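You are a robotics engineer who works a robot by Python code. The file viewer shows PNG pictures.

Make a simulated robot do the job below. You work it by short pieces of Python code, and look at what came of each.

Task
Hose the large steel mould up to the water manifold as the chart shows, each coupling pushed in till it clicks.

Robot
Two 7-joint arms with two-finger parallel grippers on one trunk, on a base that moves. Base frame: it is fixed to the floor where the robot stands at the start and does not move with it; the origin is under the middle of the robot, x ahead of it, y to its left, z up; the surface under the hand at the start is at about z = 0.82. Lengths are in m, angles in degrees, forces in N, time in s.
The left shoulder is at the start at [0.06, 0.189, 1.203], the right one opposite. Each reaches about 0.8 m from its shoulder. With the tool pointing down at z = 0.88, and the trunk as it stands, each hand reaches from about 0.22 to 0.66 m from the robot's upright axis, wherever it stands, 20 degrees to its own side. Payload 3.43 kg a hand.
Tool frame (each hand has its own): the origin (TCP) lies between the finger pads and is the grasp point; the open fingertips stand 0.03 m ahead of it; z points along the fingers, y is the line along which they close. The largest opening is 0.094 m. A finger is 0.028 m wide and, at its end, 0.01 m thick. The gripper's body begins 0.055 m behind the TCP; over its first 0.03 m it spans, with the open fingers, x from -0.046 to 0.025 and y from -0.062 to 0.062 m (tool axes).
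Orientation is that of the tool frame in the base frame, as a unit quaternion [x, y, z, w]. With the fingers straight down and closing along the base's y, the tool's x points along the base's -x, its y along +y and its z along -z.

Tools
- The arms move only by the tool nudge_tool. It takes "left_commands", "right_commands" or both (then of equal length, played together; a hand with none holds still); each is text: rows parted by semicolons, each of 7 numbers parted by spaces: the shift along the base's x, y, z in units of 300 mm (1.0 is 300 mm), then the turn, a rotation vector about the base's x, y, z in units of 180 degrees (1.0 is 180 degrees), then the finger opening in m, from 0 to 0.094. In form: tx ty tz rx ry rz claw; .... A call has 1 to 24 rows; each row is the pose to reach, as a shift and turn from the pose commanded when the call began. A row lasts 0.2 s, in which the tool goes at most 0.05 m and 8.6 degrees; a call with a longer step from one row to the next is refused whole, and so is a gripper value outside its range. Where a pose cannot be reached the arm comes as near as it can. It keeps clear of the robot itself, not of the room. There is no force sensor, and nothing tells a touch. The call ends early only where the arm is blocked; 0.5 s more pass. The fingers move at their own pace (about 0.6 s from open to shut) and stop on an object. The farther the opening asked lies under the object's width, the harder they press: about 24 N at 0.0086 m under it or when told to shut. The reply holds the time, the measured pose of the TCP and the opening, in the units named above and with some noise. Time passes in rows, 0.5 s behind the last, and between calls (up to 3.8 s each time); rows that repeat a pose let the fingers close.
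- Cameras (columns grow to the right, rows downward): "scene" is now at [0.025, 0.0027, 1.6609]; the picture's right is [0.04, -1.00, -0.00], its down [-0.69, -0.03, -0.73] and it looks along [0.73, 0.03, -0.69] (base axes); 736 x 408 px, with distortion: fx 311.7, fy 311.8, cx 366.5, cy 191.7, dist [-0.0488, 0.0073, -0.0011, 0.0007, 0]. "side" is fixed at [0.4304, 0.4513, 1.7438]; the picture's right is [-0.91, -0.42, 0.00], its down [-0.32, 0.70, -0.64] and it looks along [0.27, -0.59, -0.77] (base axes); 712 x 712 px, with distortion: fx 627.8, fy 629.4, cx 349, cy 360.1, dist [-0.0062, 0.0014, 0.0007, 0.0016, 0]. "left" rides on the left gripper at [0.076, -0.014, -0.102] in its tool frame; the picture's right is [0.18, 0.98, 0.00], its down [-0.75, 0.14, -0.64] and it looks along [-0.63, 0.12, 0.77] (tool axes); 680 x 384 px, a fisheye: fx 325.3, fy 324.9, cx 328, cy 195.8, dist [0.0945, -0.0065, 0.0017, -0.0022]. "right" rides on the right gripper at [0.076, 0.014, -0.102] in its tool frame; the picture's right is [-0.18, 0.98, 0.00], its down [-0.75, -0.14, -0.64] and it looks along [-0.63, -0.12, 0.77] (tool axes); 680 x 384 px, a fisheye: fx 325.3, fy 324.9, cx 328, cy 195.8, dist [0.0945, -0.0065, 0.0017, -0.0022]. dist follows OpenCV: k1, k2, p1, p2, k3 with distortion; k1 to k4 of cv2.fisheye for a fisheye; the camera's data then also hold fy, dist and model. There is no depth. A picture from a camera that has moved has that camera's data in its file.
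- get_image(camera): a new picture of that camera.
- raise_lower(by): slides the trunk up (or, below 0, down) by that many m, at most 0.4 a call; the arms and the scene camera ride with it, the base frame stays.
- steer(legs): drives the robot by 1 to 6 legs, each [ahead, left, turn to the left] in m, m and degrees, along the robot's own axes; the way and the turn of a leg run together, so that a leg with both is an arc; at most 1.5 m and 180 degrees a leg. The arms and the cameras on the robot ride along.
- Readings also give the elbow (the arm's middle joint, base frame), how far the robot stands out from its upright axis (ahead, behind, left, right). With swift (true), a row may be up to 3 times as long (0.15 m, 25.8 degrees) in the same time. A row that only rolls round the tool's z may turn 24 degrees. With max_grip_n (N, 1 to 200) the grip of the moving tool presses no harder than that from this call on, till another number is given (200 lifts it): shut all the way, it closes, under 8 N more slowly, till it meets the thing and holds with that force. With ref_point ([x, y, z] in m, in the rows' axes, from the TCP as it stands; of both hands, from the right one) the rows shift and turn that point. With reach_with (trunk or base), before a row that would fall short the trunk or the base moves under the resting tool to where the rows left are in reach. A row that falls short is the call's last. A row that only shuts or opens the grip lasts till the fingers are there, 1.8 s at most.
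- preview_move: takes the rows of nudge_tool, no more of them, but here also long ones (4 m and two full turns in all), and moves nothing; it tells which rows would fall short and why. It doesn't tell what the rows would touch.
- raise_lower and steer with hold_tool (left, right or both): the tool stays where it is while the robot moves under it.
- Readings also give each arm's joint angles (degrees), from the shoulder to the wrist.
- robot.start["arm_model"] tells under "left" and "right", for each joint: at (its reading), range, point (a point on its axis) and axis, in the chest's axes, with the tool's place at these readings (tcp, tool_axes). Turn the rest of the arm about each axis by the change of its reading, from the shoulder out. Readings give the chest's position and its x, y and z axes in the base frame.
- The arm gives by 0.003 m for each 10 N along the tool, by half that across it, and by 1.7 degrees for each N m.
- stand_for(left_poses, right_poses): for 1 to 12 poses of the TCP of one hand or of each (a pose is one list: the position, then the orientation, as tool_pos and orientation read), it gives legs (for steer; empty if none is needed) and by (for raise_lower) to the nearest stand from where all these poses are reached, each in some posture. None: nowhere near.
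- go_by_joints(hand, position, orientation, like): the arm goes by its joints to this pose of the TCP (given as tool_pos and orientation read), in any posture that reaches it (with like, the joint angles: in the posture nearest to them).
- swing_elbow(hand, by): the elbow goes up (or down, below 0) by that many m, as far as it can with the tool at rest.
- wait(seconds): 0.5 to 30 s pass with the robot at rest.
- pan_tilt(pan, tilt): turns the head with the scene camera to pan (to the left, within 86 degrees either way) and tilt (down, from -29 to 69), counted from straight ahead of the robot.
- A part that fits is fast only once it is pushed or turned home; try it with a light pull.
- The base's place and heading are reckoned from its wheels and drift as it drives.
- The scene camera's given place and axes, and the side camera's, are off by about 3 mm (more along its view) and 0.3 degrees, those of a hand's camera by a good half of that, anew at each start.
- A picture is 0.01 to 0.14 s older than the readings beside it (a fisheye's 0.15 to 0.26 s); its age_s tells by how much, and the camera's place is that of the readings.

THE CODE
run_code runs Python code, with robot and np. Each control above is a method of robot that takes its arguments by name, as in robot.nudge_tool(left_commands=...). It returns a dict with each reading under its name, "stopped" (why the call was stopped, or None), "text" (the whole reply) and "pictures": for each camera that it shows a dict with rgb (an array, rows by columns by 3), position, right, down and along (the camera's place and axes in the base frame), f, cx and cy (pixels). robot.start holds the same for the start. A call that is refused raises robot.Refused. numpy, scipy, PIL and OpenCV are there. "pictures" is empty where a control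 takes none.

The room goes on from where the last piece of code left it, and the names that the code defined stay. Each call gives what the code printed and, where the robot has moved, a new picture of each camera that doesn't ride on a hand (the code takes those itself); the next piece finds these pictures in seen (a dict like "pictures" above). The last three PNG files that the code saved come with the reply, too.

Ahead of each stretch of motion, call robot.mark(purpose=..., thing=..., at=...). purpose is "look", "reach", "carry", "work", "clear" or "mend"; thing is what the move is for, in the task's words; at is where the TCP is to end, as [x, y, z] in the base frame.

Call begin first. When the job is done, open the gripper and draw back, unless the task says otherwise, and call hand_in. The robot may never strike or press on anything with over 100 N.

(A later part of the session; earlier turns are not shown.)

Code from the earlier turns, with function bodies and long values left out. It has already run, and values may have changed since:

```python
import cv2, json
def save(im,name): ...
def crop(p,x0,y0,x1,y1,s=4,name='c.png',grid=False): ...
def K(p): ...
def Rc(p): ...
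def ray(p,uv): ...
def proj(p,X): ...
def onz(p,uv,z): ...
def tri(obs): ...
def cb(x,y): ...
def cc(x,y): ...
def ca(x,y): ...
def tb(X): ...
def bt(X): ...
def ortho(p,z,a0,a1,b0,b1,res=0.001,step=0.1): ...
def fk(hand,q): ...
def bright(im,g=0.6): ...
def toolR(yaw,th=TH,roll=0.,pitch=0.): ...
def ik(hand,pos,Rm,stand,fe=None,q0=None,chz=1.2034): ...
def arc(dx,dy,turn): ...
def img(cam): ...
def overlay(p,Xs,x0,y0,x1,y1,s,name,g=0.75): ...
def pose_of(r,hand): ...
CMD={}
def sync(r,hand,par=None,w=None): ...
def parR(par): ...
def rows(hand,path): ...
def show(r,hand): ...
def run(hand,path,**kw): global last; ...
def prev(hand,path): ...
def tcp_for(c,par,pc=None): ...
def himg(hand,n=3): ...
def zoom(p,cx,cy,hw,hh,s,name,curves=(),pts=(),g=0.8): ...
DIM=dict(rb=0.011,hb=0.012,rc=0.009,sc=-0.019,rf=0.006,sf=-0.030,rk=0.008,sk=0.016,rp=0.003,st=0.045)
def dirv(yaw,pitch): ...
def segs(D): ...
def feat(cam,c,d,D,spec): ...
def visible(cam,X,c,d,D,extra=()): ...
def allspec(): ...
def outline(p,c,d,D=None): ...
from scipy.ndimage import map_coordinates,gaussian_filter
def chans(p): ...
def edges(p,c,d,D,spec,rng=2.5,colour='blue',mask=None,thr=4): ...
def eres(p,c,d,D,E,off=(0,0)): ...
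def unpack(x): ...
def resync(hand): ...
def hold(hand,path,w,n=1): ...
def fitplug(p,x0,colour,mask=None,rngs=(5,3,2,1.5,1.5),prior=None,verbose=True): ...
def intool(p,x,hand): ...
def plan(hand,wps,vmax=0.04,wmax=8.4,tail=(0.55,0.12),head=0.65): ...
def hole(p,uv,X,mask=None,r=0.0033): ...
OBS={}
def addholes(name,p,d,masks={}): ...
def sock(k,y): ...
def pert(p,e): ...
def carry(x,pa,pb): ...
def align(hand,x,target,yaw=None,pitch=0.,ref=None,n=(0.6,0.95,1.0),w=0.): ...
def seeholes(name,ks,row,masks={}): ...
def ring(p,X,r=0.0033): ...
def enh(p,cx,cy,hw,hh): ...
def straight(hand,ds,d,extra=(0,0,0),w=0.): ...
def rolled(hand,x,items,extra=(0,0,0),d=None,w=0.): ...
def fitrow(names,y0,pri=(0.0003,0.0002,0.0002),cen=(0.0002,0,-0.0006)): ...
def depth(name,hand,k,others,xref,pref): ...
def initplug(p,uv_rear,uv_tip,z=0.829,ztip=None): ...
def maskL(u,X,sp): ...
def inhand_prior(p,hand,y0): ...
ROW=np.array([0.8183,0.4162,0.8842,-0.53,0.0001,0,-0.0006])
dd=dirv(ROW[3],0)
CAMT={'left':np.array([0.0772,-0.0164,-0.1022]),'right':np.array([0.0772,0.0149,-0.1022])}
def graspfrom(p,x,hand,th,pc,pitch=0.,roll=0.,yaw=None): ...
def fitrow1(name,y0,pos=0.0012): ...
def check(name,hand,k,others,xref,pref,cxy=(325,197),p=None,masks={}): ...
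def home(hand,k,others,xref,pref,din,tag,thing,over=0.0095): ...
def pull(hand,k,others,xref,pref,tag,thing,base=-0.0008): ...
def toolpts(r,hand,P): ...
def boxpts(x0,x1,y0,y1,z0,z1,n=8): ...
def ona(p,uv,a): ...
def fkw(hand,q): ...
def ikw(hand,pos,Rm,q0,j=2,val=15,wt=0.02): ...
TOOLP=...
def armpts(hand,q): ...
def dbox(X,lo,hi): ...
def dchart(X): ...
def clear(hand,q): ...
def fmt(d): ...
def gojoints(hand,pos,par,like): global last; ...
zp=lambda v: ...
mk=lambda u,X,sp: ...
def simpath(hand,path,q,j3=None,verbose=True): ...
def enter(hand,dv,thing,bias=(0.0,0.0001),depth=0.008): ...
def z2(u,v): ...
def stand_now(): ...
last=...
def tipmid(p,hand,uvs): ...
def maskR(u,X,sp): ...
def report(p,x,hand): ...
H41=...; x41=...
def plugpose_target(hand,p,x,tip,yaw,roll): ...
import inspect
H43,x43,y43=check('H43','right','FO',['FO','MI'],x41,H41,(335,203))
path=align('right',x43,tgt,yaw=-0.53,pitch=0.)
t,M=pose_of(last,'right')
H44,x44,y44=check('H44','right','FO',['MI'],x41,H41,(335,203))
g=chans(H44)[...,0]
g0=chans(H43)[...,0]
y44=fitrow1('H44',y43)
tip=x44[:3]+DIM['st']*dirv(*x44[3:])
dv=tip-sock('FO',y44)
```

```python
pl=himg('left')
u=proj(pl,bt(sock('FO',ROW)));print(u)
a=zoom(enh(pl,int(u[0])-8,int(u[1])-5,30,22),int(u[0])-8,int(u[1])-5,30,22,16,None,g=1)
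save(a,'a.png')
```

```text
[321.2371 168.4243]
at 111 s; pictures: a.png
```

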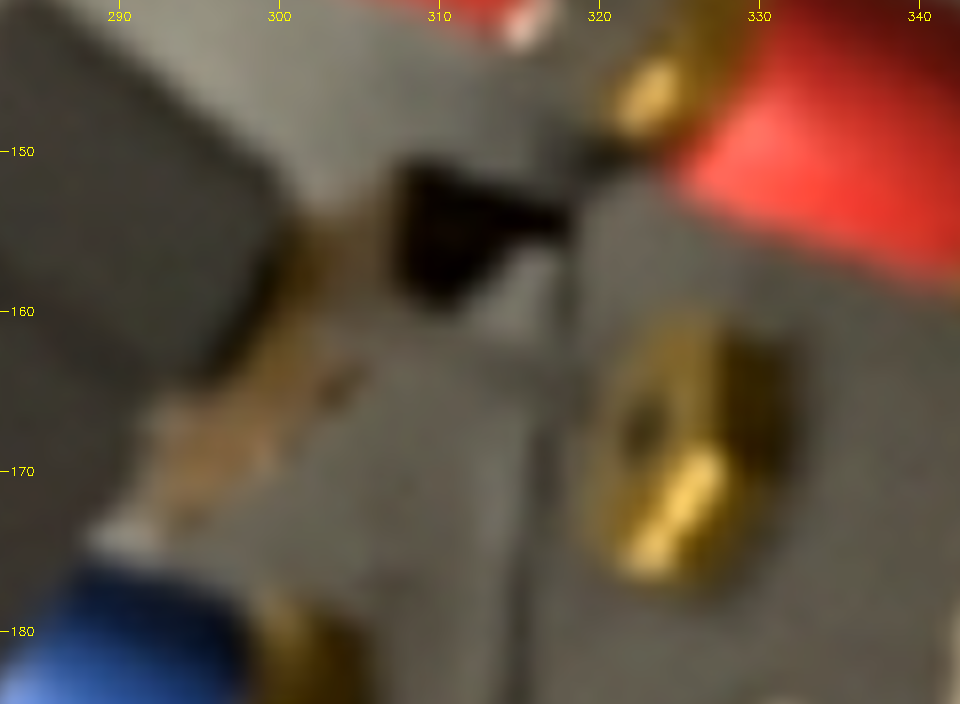

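```python
pl=himg('left',12)
g=pl['rgb'].astype(float)
sub=g[148:180,295:335]
lum=sub.mean(2)
lo,hi=np.percentile(lum,25),np.percentile(lum,85)
print(lo,hi)
from PIL import Image, ImageDraw
im=np.clip((sub-lo*0.8)/(hi*1.1-lo*0.8),0,1)*255
S=28
im=cv2.resize(im.astype(np.uint8),None,fx=S,fy=S,interpolation=cv2.INTER_CUBIC)
# socket axis, shifted so that the bore matches
X=sock('FO',ROW);u0=proj(pl,bt(X))
gg=gaussian_filter(g.mean(2),0.7);sb=gg[164:172,320:326];j=np.unravel_index(np.argmin(sb),sb.shape);print('bore',320+j[1],164+j[0]);print(np.round(g.mean(2)[162:173,319:328]))
bore=np.array([322.9,167.4]);off=bore-u0
im2=im.copy()
for s in np.arange(0,0.04,0.005):
    for dz in (-0.003,0,0.003):
        u=proj(pl,bt(X-dd*s+np.array([0,0,dz])))+off
        cv2.circle(im2,(int((u[0]-295+0.5)*S),int((u[1]-148+0.5)*S)),3,(0,255,0) if dz else (255,0,255),-1)
save(im2,'a.png');save(im,'b.png')
```

```text
35.0 53.666666666666664
bore 323 167
[[44. 46. 45. 47. 50. 51. 50. 49. 41.]
 [43. 44. 46. 49. 50. 49. 50. 48. 38.]
 [39. 42. 48. 51. 49. 48. 50. 48. 37.]
 [36. 42. 47. 47. 42. 44. 52. 49. 37.]
 [36. 42. 46. 40. 35. 39. 51. 49. 37.]
 [38. 44. 45. 33. 28. 37. 50. 48. 36.]
 [44. 46. 44. 30. 30. 40. 52. 52. 40.]
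 [46. 48. 46. 35. 37. 48. 59. 73. 65.]
 [47. 50. 49. 43. 46. 56. 73. 92. 83.]
 [49. 51. 50. 46. 49. 65. 89. 91. 74.]
 [50. 51. 50. 47. 52. 72. 97. 81. 55.]]
at 111 s; pictures: a.png, b.png
```

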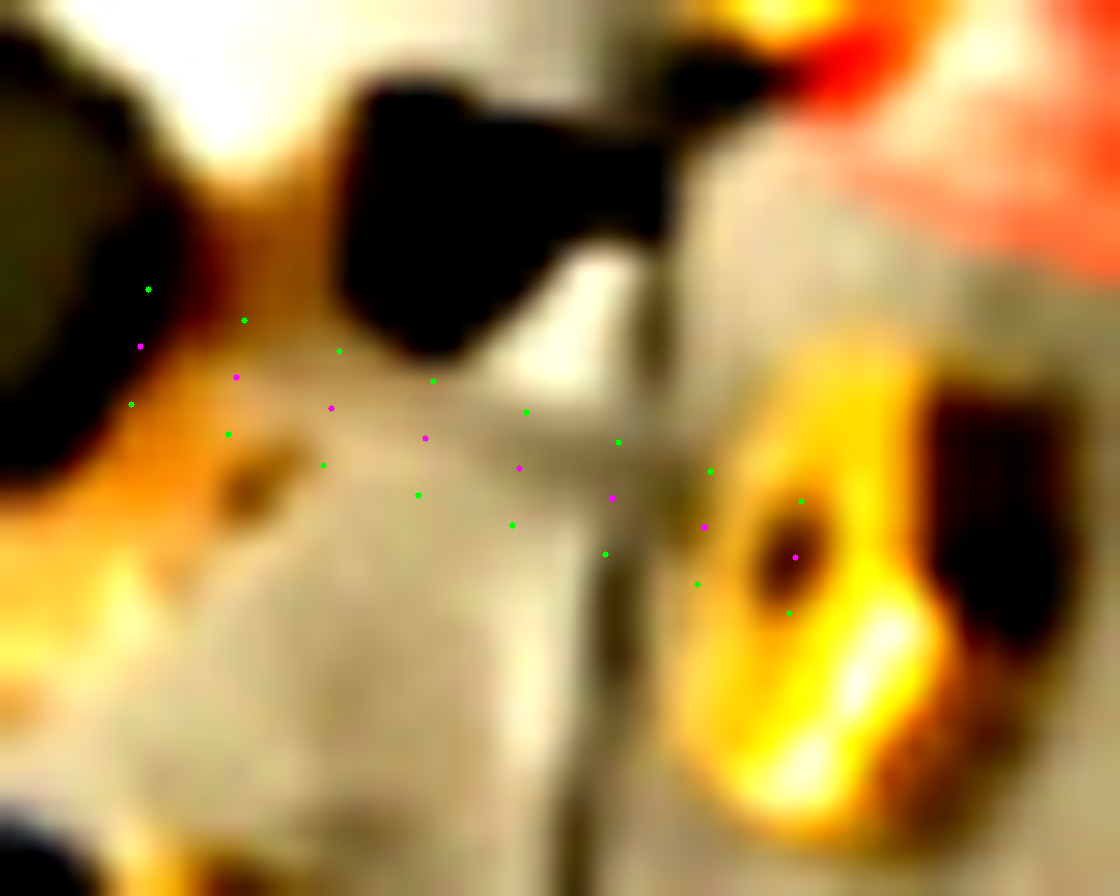

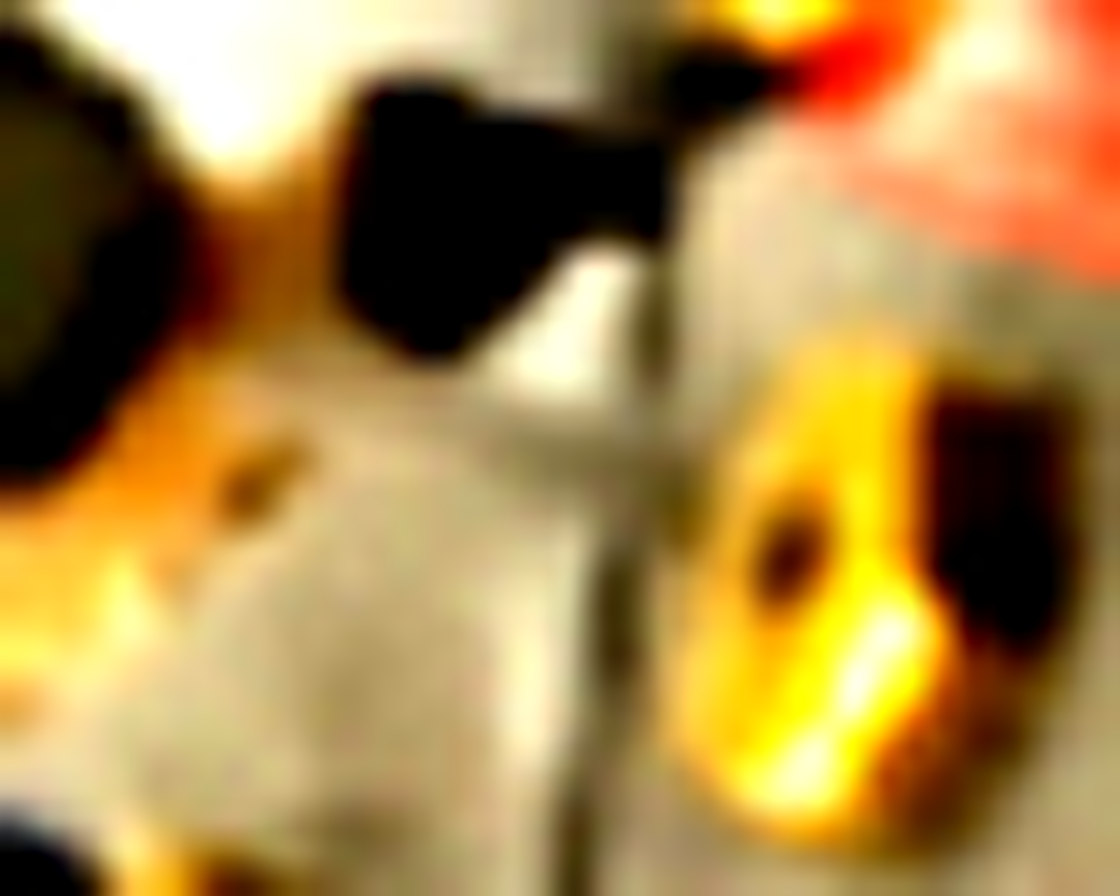

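```python
dv=np.array([-0.006,-0.0004,-0.0014])
enter('right',dv,'black hose coupling into fixed half OUT')
H45,x45,y45=check('H45','right','FO',['MI'],x41,H41,(335,195))
pl=himg('left',6);u=proj(pl,bt(sock('FO',ROW)))
save(zoom(enh(pl,int(u[0])-8,int(u[1])-5,30,22),int(u[0])-8,int(u[1])-5,30,22,16,None,g=1),'c.png')
```

```text
extra [0.     0.0004 0.0015]
right t 112.2 stopped None tcp [0.7663 0.2122 0.9058] err mm [-0.3  2.4 -1.4] rot err [0.34 0.32 0.37] w 0.0196 q [-36.4, 43.8, 52.0, 59.2, -60.7, 13.9, 93.9] chest z 1.2653
MI [134.3835 224.4166] 3.05 pred [137.5569 221.2646]
row [ 0.8179  0.4145  0.8865 -0.563 ] sd [0.0009 0.0009 0.0005 0.1321] rms 0.81
plug [ 0.7787  0.213   0.8861 -0.1353 -0.0624] tip-sock mm [ 7.24 -1.51  0.09]
at 112 s; pictures: scene, side, a.png, b.png, c.png
```

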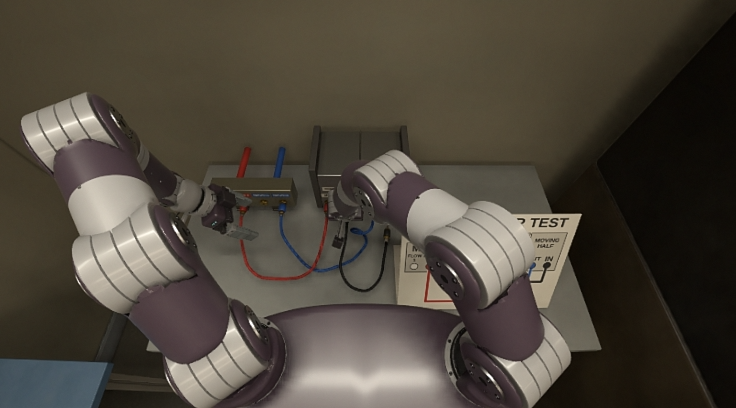

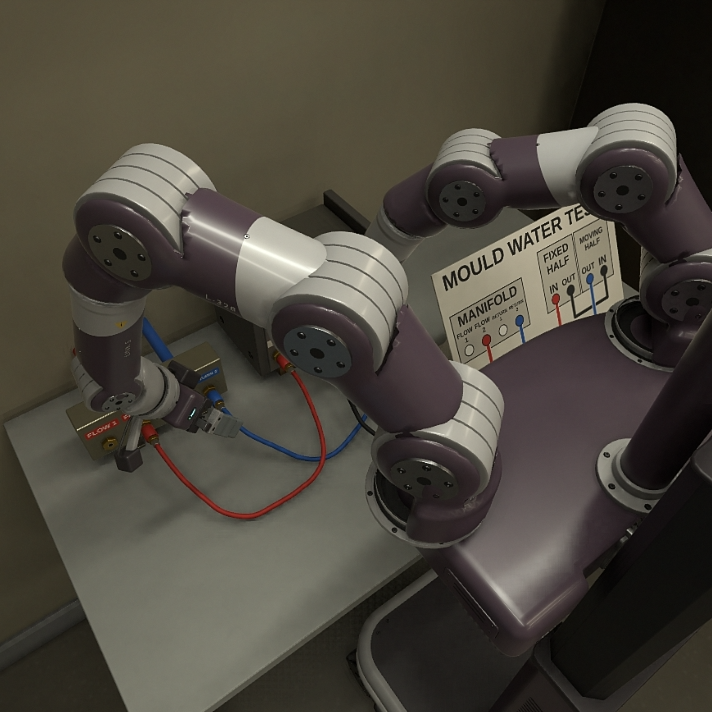

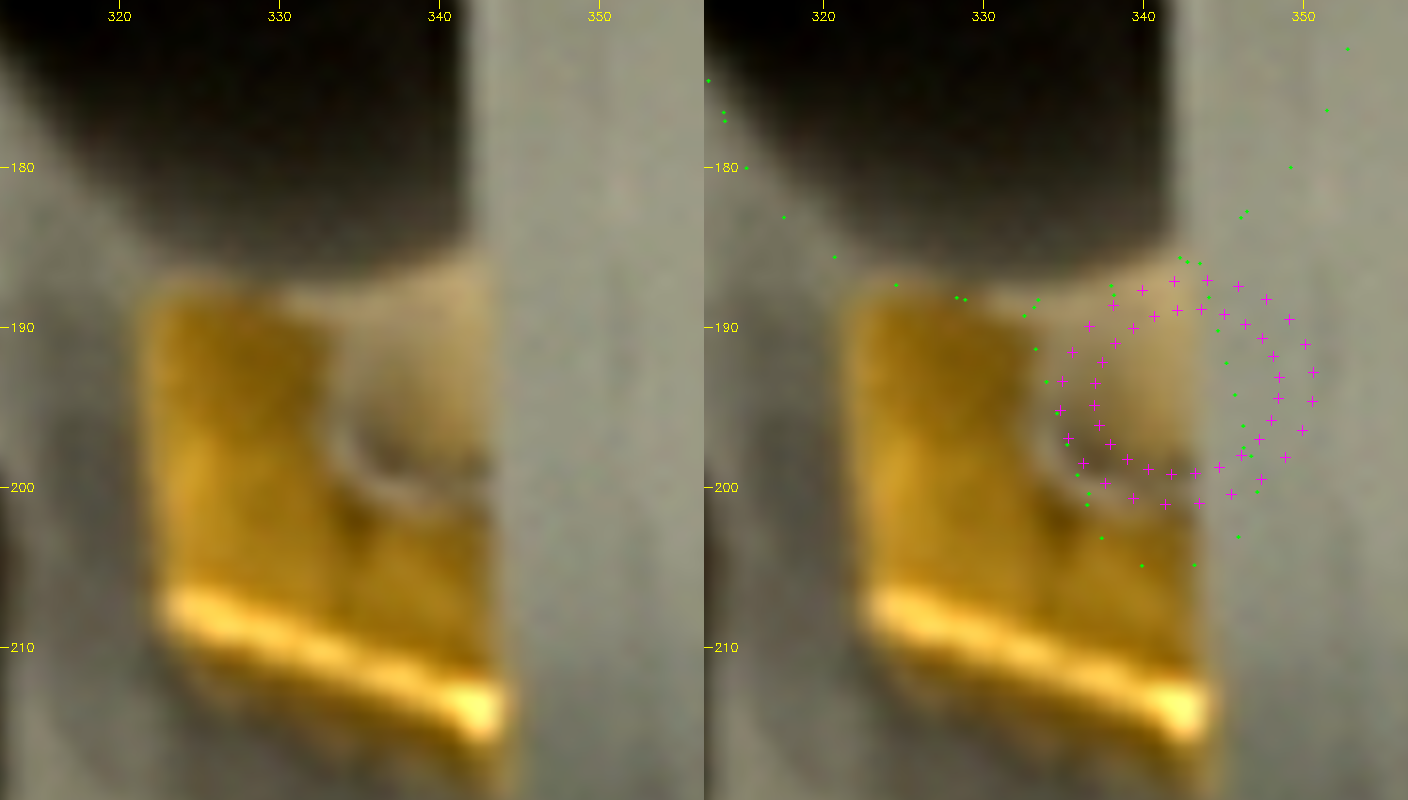

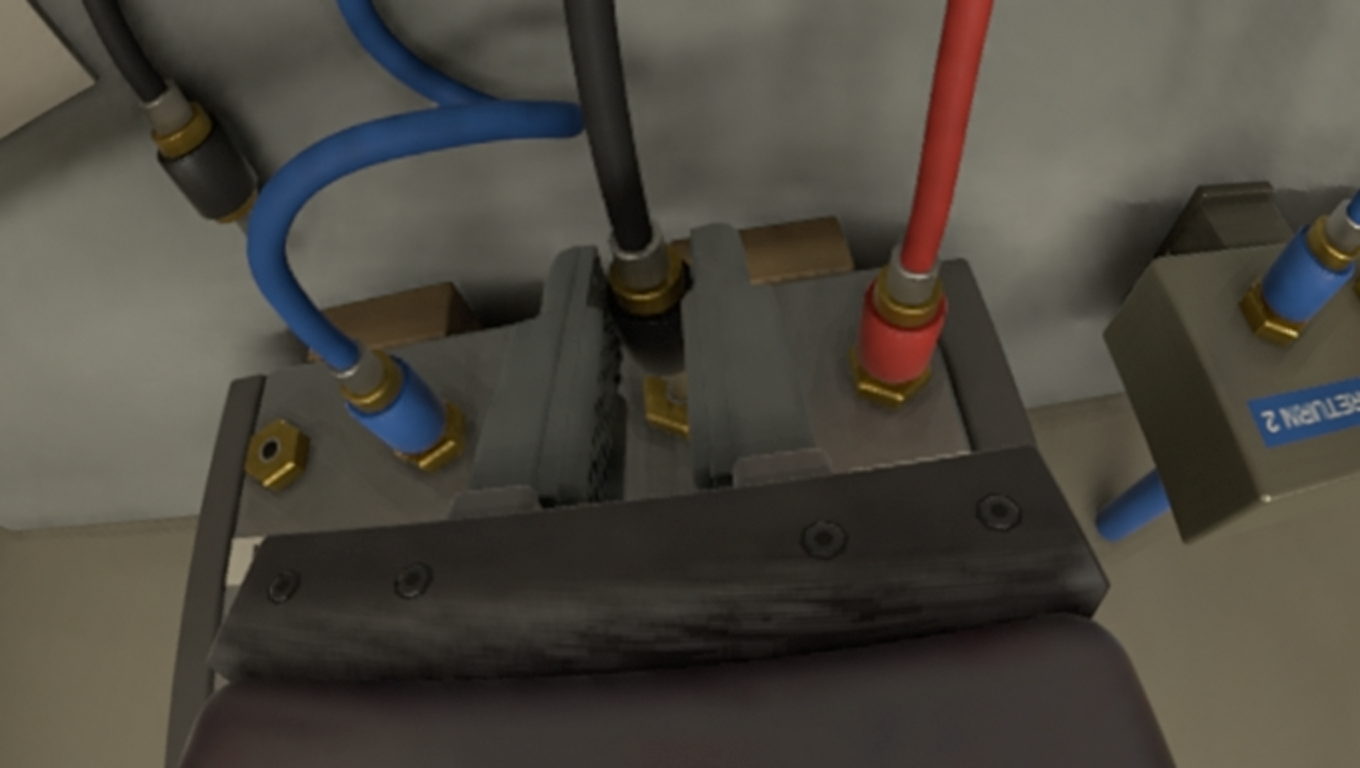

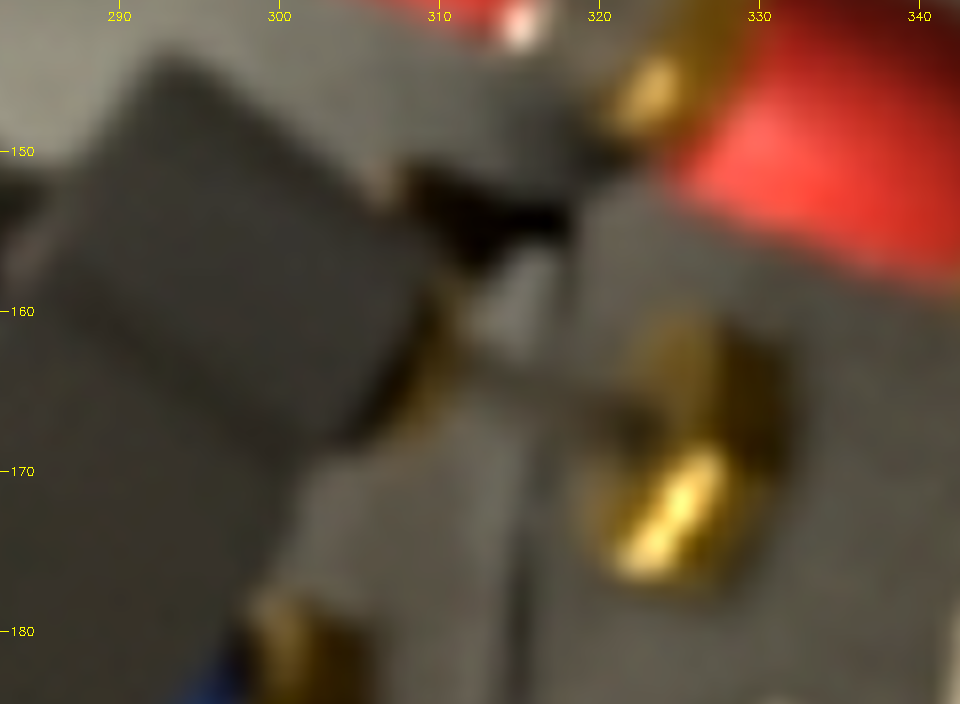

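```python
H46,x46,y46=home('right','FO',['MI'],x41,H41,0.007,'H46','black hose coupling into fixed half OUT')
pl=himg('left',6);u=proj(pl,bt(sock('FO',ROW)))
save(zoom(enh(pl,int(u[0])-8,int(u[1])-5,30,22),int(u[0])-8,int(u[1])-5,30,22,16,None,g=1),'c.png')
```

```text
8 every row is in reach
right t 114.2 stopped None tcp [0.7892 0.2141 0.9076] err mm [-8.9  4.6 -0.1] rot err [0.41 0.85 0.56] w 0.0196 q [-34.1, 51.3, 40.2, 62.2, -52.6, 13.8, 83.6] chest z 1.2648
MI [112.0819 209.9973] 3.01 pred [113.7334 207.3381]
row [ 0.8183  0.4153  0.8858 -0.5256] sd [0.0009 0.0009 0.0006 0.13  ] rms 0.52
plug [ 0.8018  0.2132  0.8852 -0.0307 -0.7129] tip-sock mm [29.79 -2.04 -0.62]
at 114 s; pictures: scene, side, a.png, b.png, c.png
```

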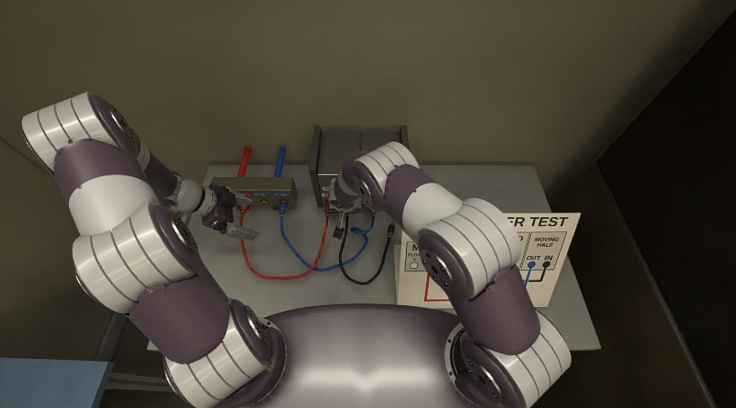

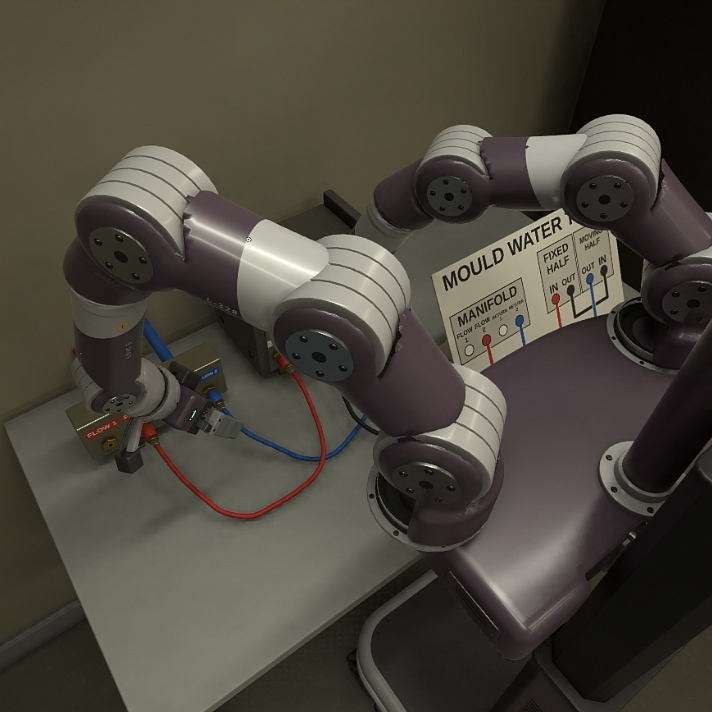

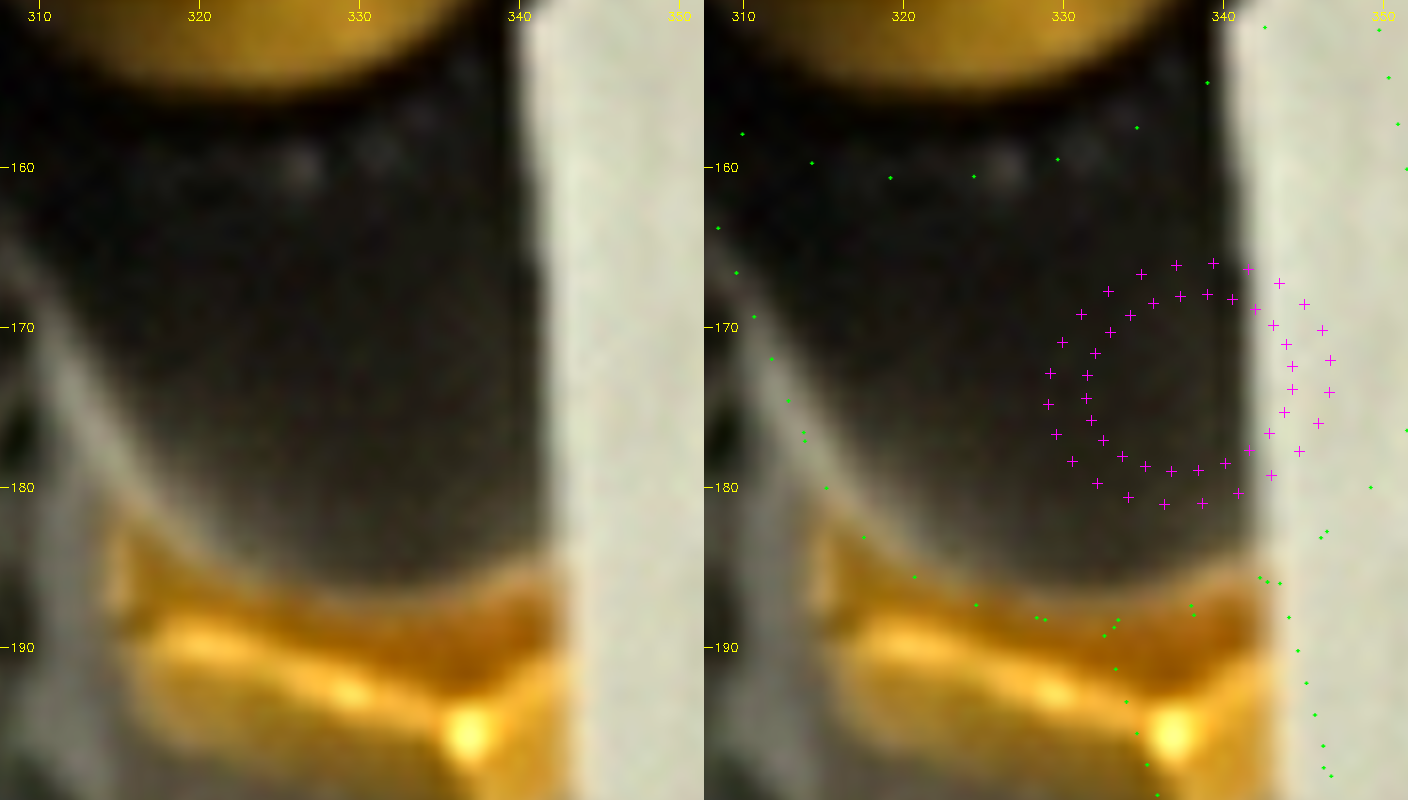

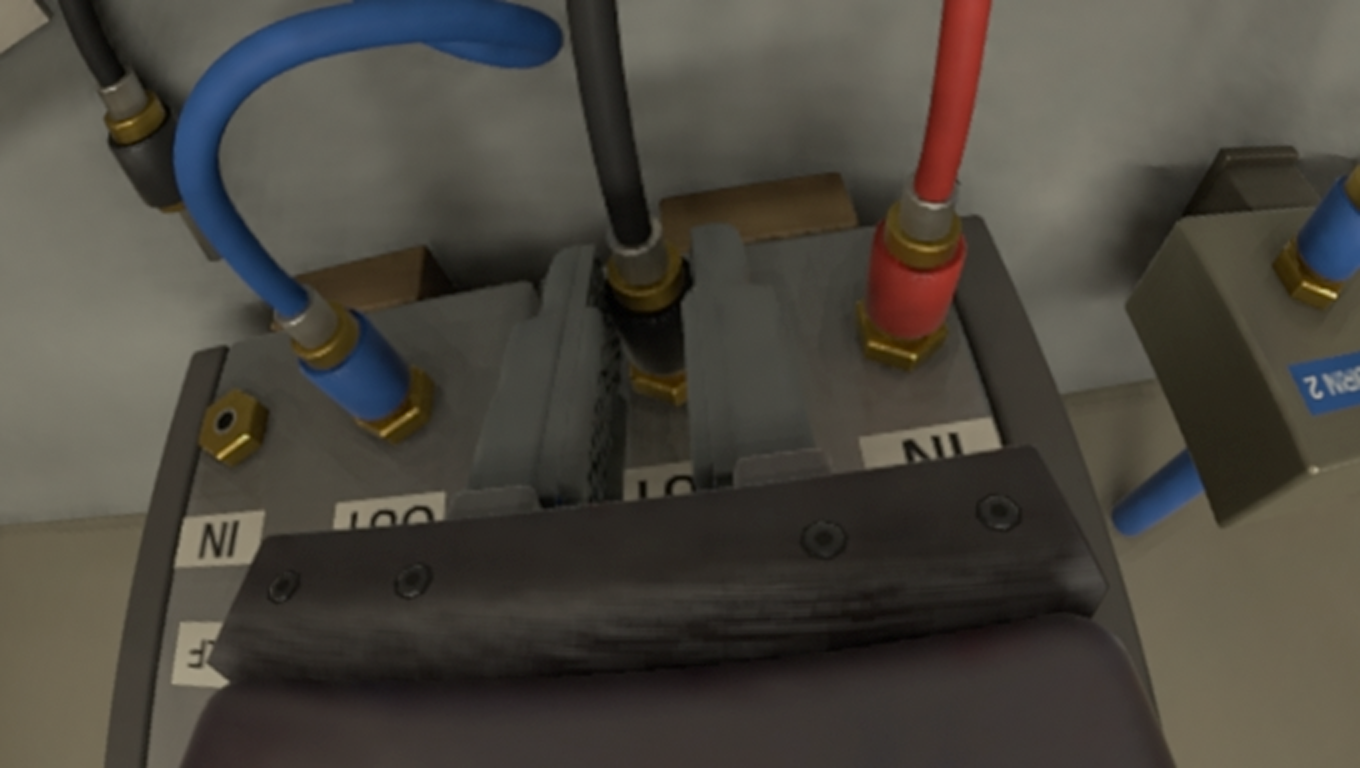

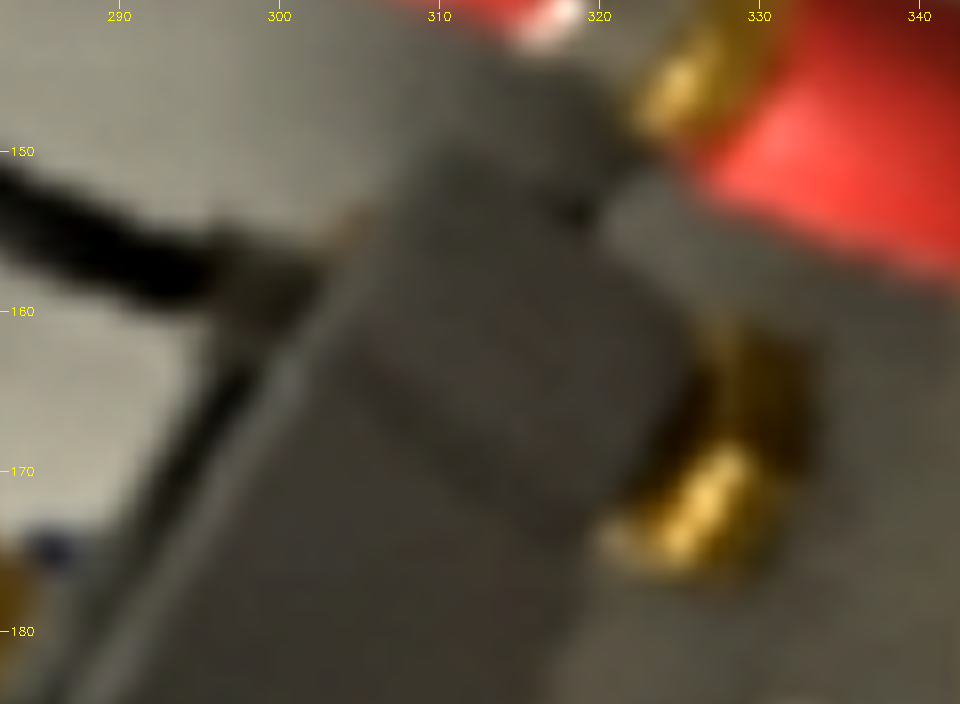

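```python
H47,x47,y47=pull('right','FO',['MI'],x41,H41,'H47','black hose coupling in fixed half OUT',base=0.0003)
pl=himg('left',6);u=proj(pl,bt(sock('FO',ROW)))
save(zoom(enh(pl,int(u[0])-8,int(u[1])-5,30,22),int(u[0])-8,int(u[1])-5,30,22,16,None,g=1),'c.png')
```

```text
lag 0.009221180013963878
right t 115.3 stopped None tcp [0.7877 0.214  0.9059] err mm [ 3.8  4.4 -1.8] rot err [ 0.39 -0.16  0.13] w 0.0196 q [-35.1, 48.0, 46.4, 59.0, -57.3, 14.3, 89.4] chest z 1.2645
MI [112.146  210.8851] 3.03 pred [116.8132 205.1421]
row [ 0.818   0.4138  0.8879 -0.5566] sd [0.0009 0.0009 0.0005 0.1301] rms 1.24
plug [ 0.8014  0.2125  0.8869 -0.4853  0.3299] tip-sock mm [29.9  -1.51 -0.22]
at 115 s; pictures: scene, side, a.png, b.png, c.png
```

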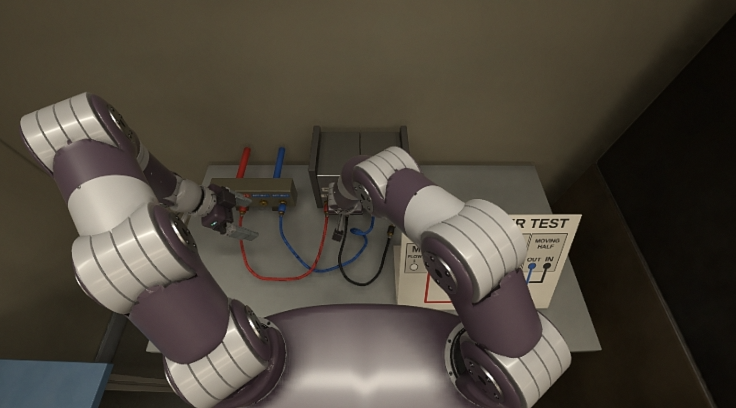

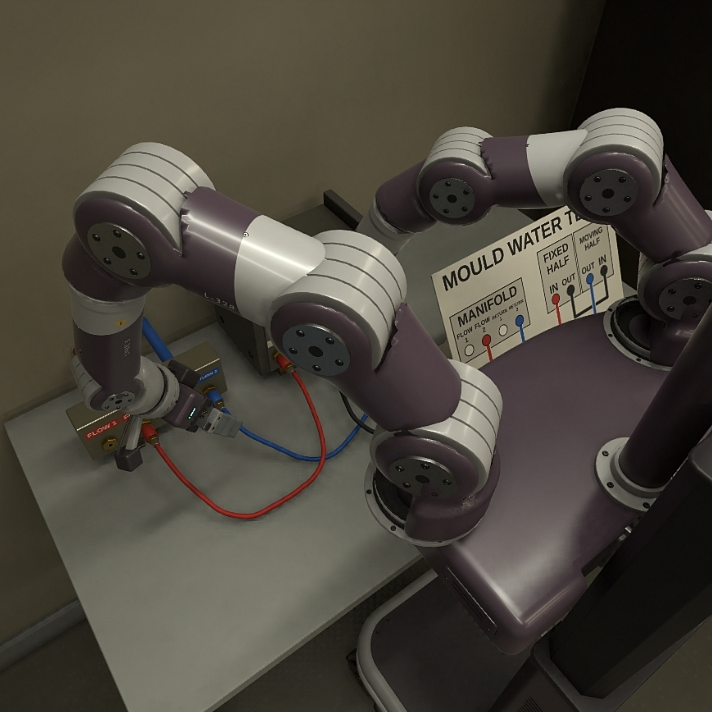

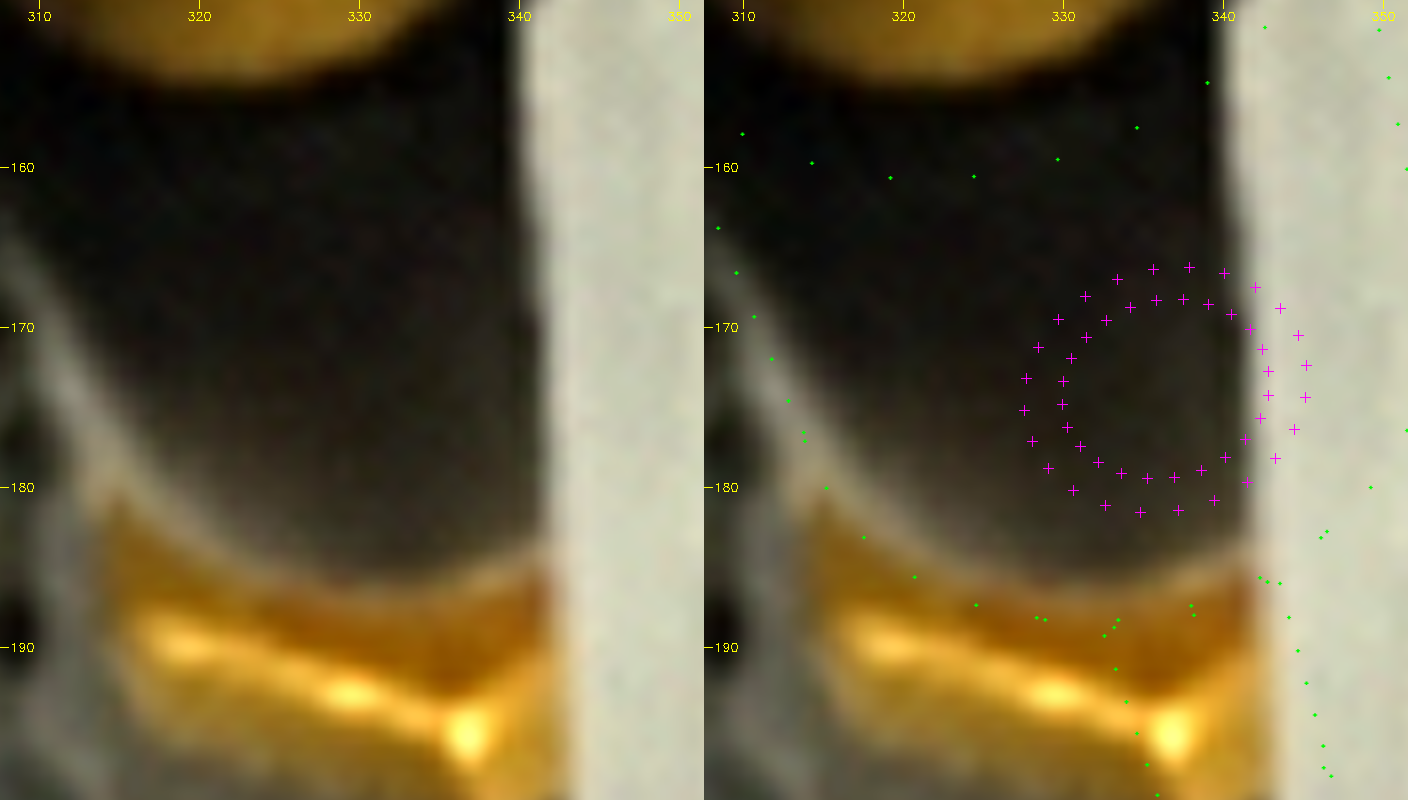

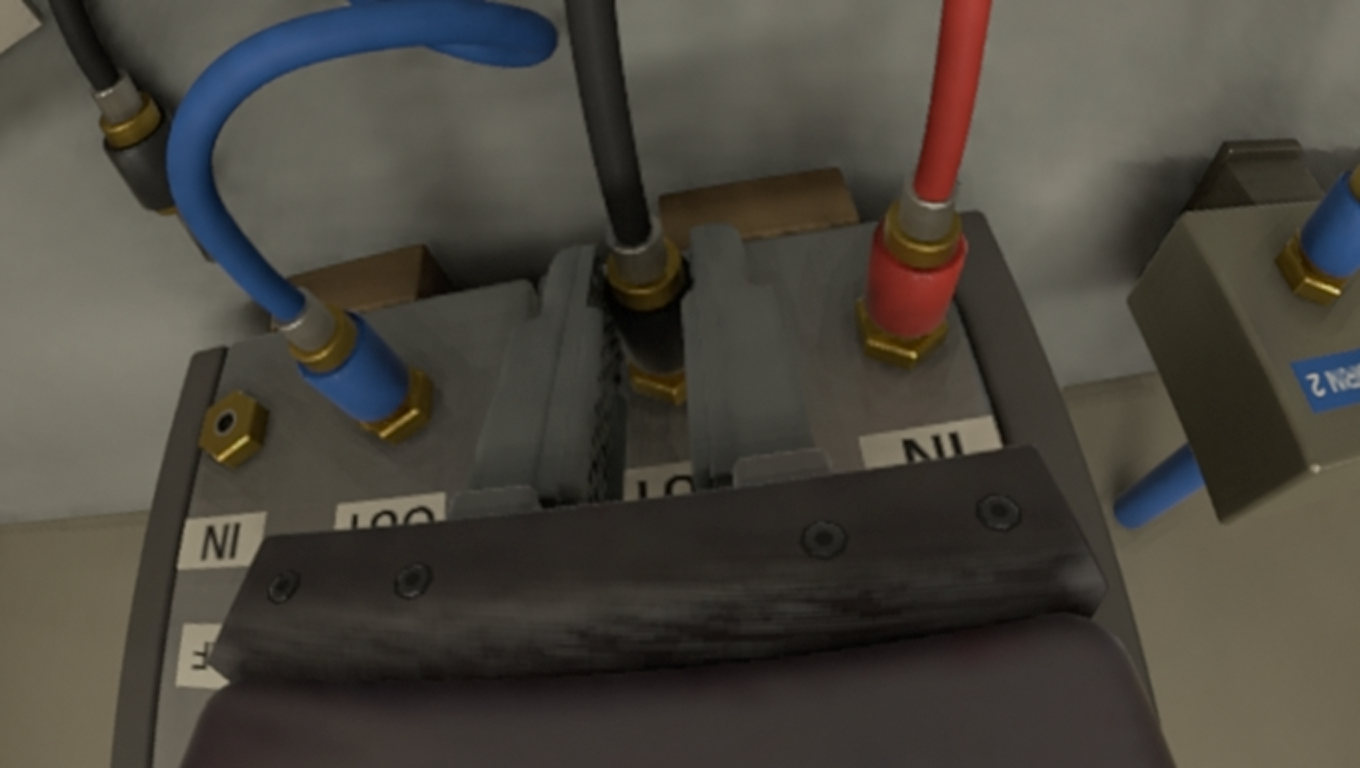

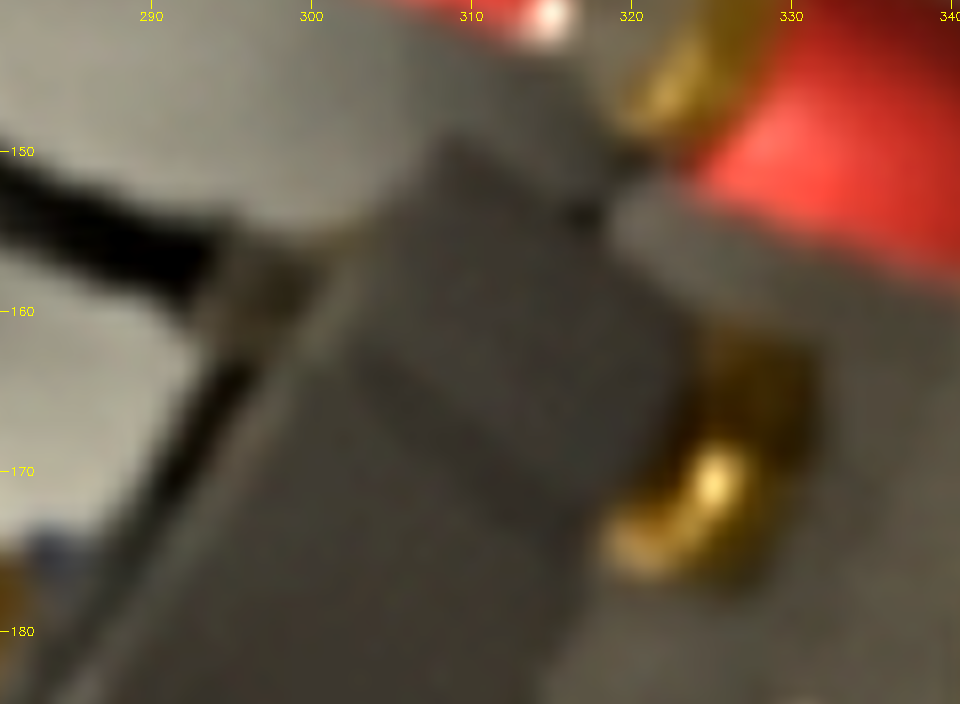

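```python
print(DIM)
crop(bright(H47['rgb'],0.7),0,0,200,180,6,'a.png')
ps=img('scene');crop(bright(ps['rgb'],0.7),320,190,430,300,9,'b.png')
```

```text
{'rb': 0.01, 'hb': 0.012, 'rc': 0.008, 'sc': -0.018, 'rf': 0.0056, 'sf': -0.028, 'rk': 0.008, 'sk': 0.016, 'rp': 0.0031, 'st': 0.0445}
at 115 s; pictures: a.png, b.png
```

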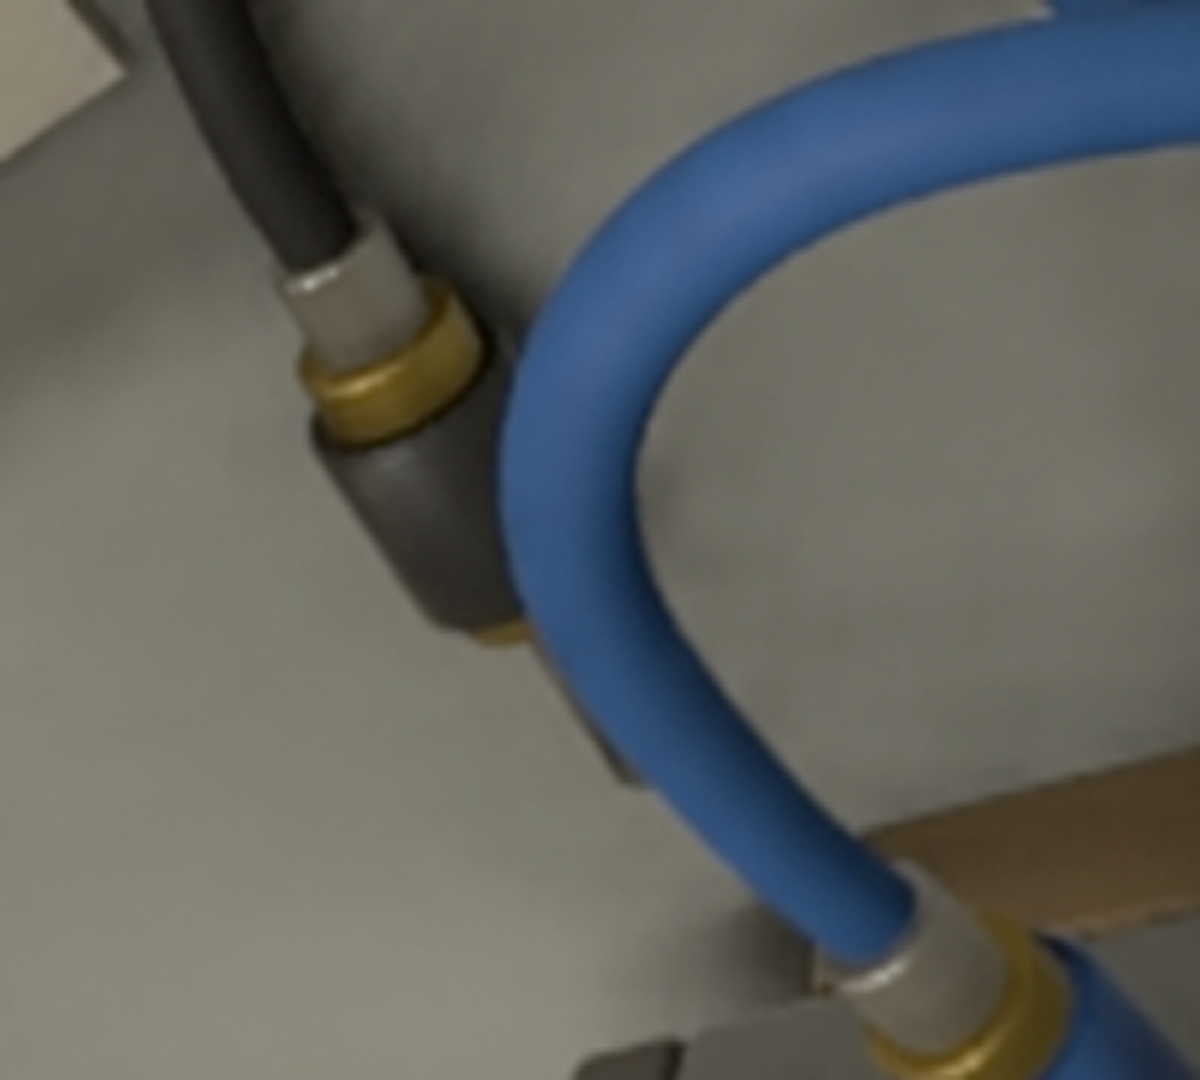

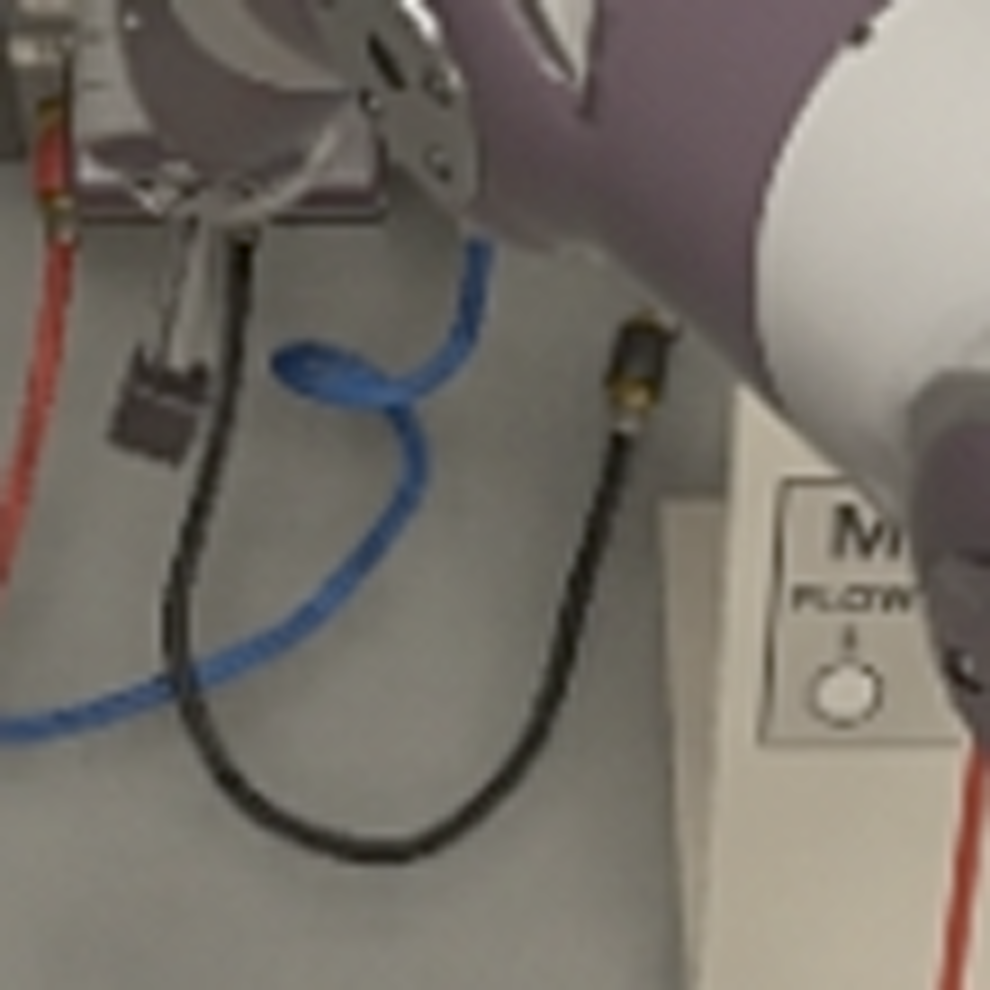

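```python
x0=initplug(H47,(55,41),(107,129),0.829,0.826);print(x0)
rgb=H47['rgb'].astype(float);bl=(rgb[...,2]-rgb[...,0]>12).astype(np.uint8);bl=cv2.dilate(bl,np.ones((7,7),np.uint8))
mk=lambda uv: not bl[int(np.clip(round(uv[1]),0,383)),int(np.clip(round(uv[0]),0,679))]
xb2,E=fitplug(H47,x0,colour('black'),mk,prior=lambda y:[(y[2]-0.8305)/0.002])
save(zoom(enh(H47,75,85,55,55),75,85,55,55,8,None,[outline(H47,bt(xb2[:3]),bt(dirv(*xb2[3:])))],g=1),'a.png')
print('scene', tb(onz(ps,(320+641/9-0.5,190+355/9-0.5),0.83)), tb(onz(ps,(320+628/9-0.5,190+430/9-0.5),0.83)))
t,M=pose_of(H47['last'],'right');print('in TCP frame',xb2[:3]-tb(H47['position'])+t+M@CAMT['right'])
print(TOOLP.shape, TOOLP.min(0),TOOLP.max(0))
```

```text
[  0.7557   0.0741   0.8286 -19.0448  -2.9098]
Traceback (most recent call last):
  File "code90", line 5, in <module>
    xb2,E=fitplug(H47,x0,colour('black'),mk,prior=lambda y:[(y[2]-0.8305)/0.002])
                         ^^^^^^
NameError: name 'colour' is not defined
at 115 s; pictures: none, as the robot has not moved
```

```python
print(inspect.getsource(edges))
xb2,E=fitplug(H47,x0,'black',mk,prior=lambda y:[(y[2]-0.8305)/0.002])
save(zoom(enh(H47,75,85,55,55),75,85,55,55,8,None,[outline(H47,bt(xb2[:3]),bt(dirv(*xb2[3:])))],g=1),'a.png')
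print('scene', tb(onz(ps,(320+641/9-0.5,190+355/9-0.5),0.83)), tb(onz(ps,(320+628/9-0.5,190+430/9-0.5),0.83)))
t,M=pose_of(H47['last'],'right');print('in TCP frame',xb2[:3]-tb(H47['position'])+t+M@CAMT['right'])
print(TOOLP.shape, TOOLP.min(0),TOOLP.max(0))
```

```text
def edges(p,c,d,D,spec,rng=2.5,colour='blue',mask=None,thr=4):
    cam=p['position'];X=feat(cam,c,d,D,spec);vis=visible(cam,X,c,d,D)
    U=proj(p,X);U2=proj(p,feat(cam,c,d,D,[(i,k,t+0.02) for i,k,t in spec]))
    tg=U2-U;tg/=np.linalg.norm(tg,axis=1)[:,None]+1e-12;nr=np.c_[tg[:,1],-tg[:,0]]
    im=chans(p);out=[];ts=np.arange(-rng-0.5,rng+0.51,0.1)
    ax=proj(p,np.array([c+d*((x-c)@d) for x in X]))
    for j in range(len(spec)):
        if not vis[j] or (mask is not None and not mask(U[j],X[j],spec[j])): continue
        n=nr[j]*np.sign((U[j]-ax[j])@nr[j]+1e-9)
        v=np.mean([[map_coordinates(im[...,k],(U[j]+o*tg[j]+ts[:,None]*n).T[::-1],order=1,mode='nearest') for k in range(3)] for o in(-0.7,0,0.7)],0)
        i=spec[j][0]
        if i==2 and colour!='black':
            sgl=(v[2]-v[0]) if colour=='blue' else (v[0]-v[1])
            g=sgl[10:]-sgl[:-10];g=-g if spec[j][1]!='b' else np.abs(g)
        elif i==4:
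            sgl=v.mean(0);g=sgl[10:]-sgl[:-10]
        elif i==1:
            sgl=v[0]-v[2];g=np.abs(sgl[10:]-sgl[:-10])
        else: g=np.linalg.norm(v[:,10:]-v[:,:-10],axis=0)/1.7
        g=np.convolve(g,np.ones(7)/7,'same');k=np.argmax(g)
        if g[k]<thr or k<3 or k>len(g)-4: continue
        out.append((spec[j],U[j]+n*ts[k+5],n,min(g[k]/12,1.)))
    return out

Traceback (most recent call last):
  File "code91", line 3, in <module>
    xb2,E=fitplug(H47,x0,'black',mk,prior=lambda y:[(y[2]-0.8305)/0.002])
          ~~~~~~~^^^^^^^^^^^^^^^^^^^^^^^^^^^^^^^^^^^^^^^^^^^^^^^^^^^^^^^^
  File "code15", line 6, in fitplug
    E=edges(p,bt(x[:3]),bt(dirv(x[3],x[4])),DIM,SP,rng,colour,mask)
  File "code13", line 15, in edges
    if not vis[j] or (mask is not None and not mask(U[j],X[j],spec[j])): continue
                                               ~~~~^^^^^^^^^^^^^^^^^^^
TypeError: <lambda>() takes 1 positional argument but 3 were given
at 115 s; pictures: none, as the robot has not moved
```

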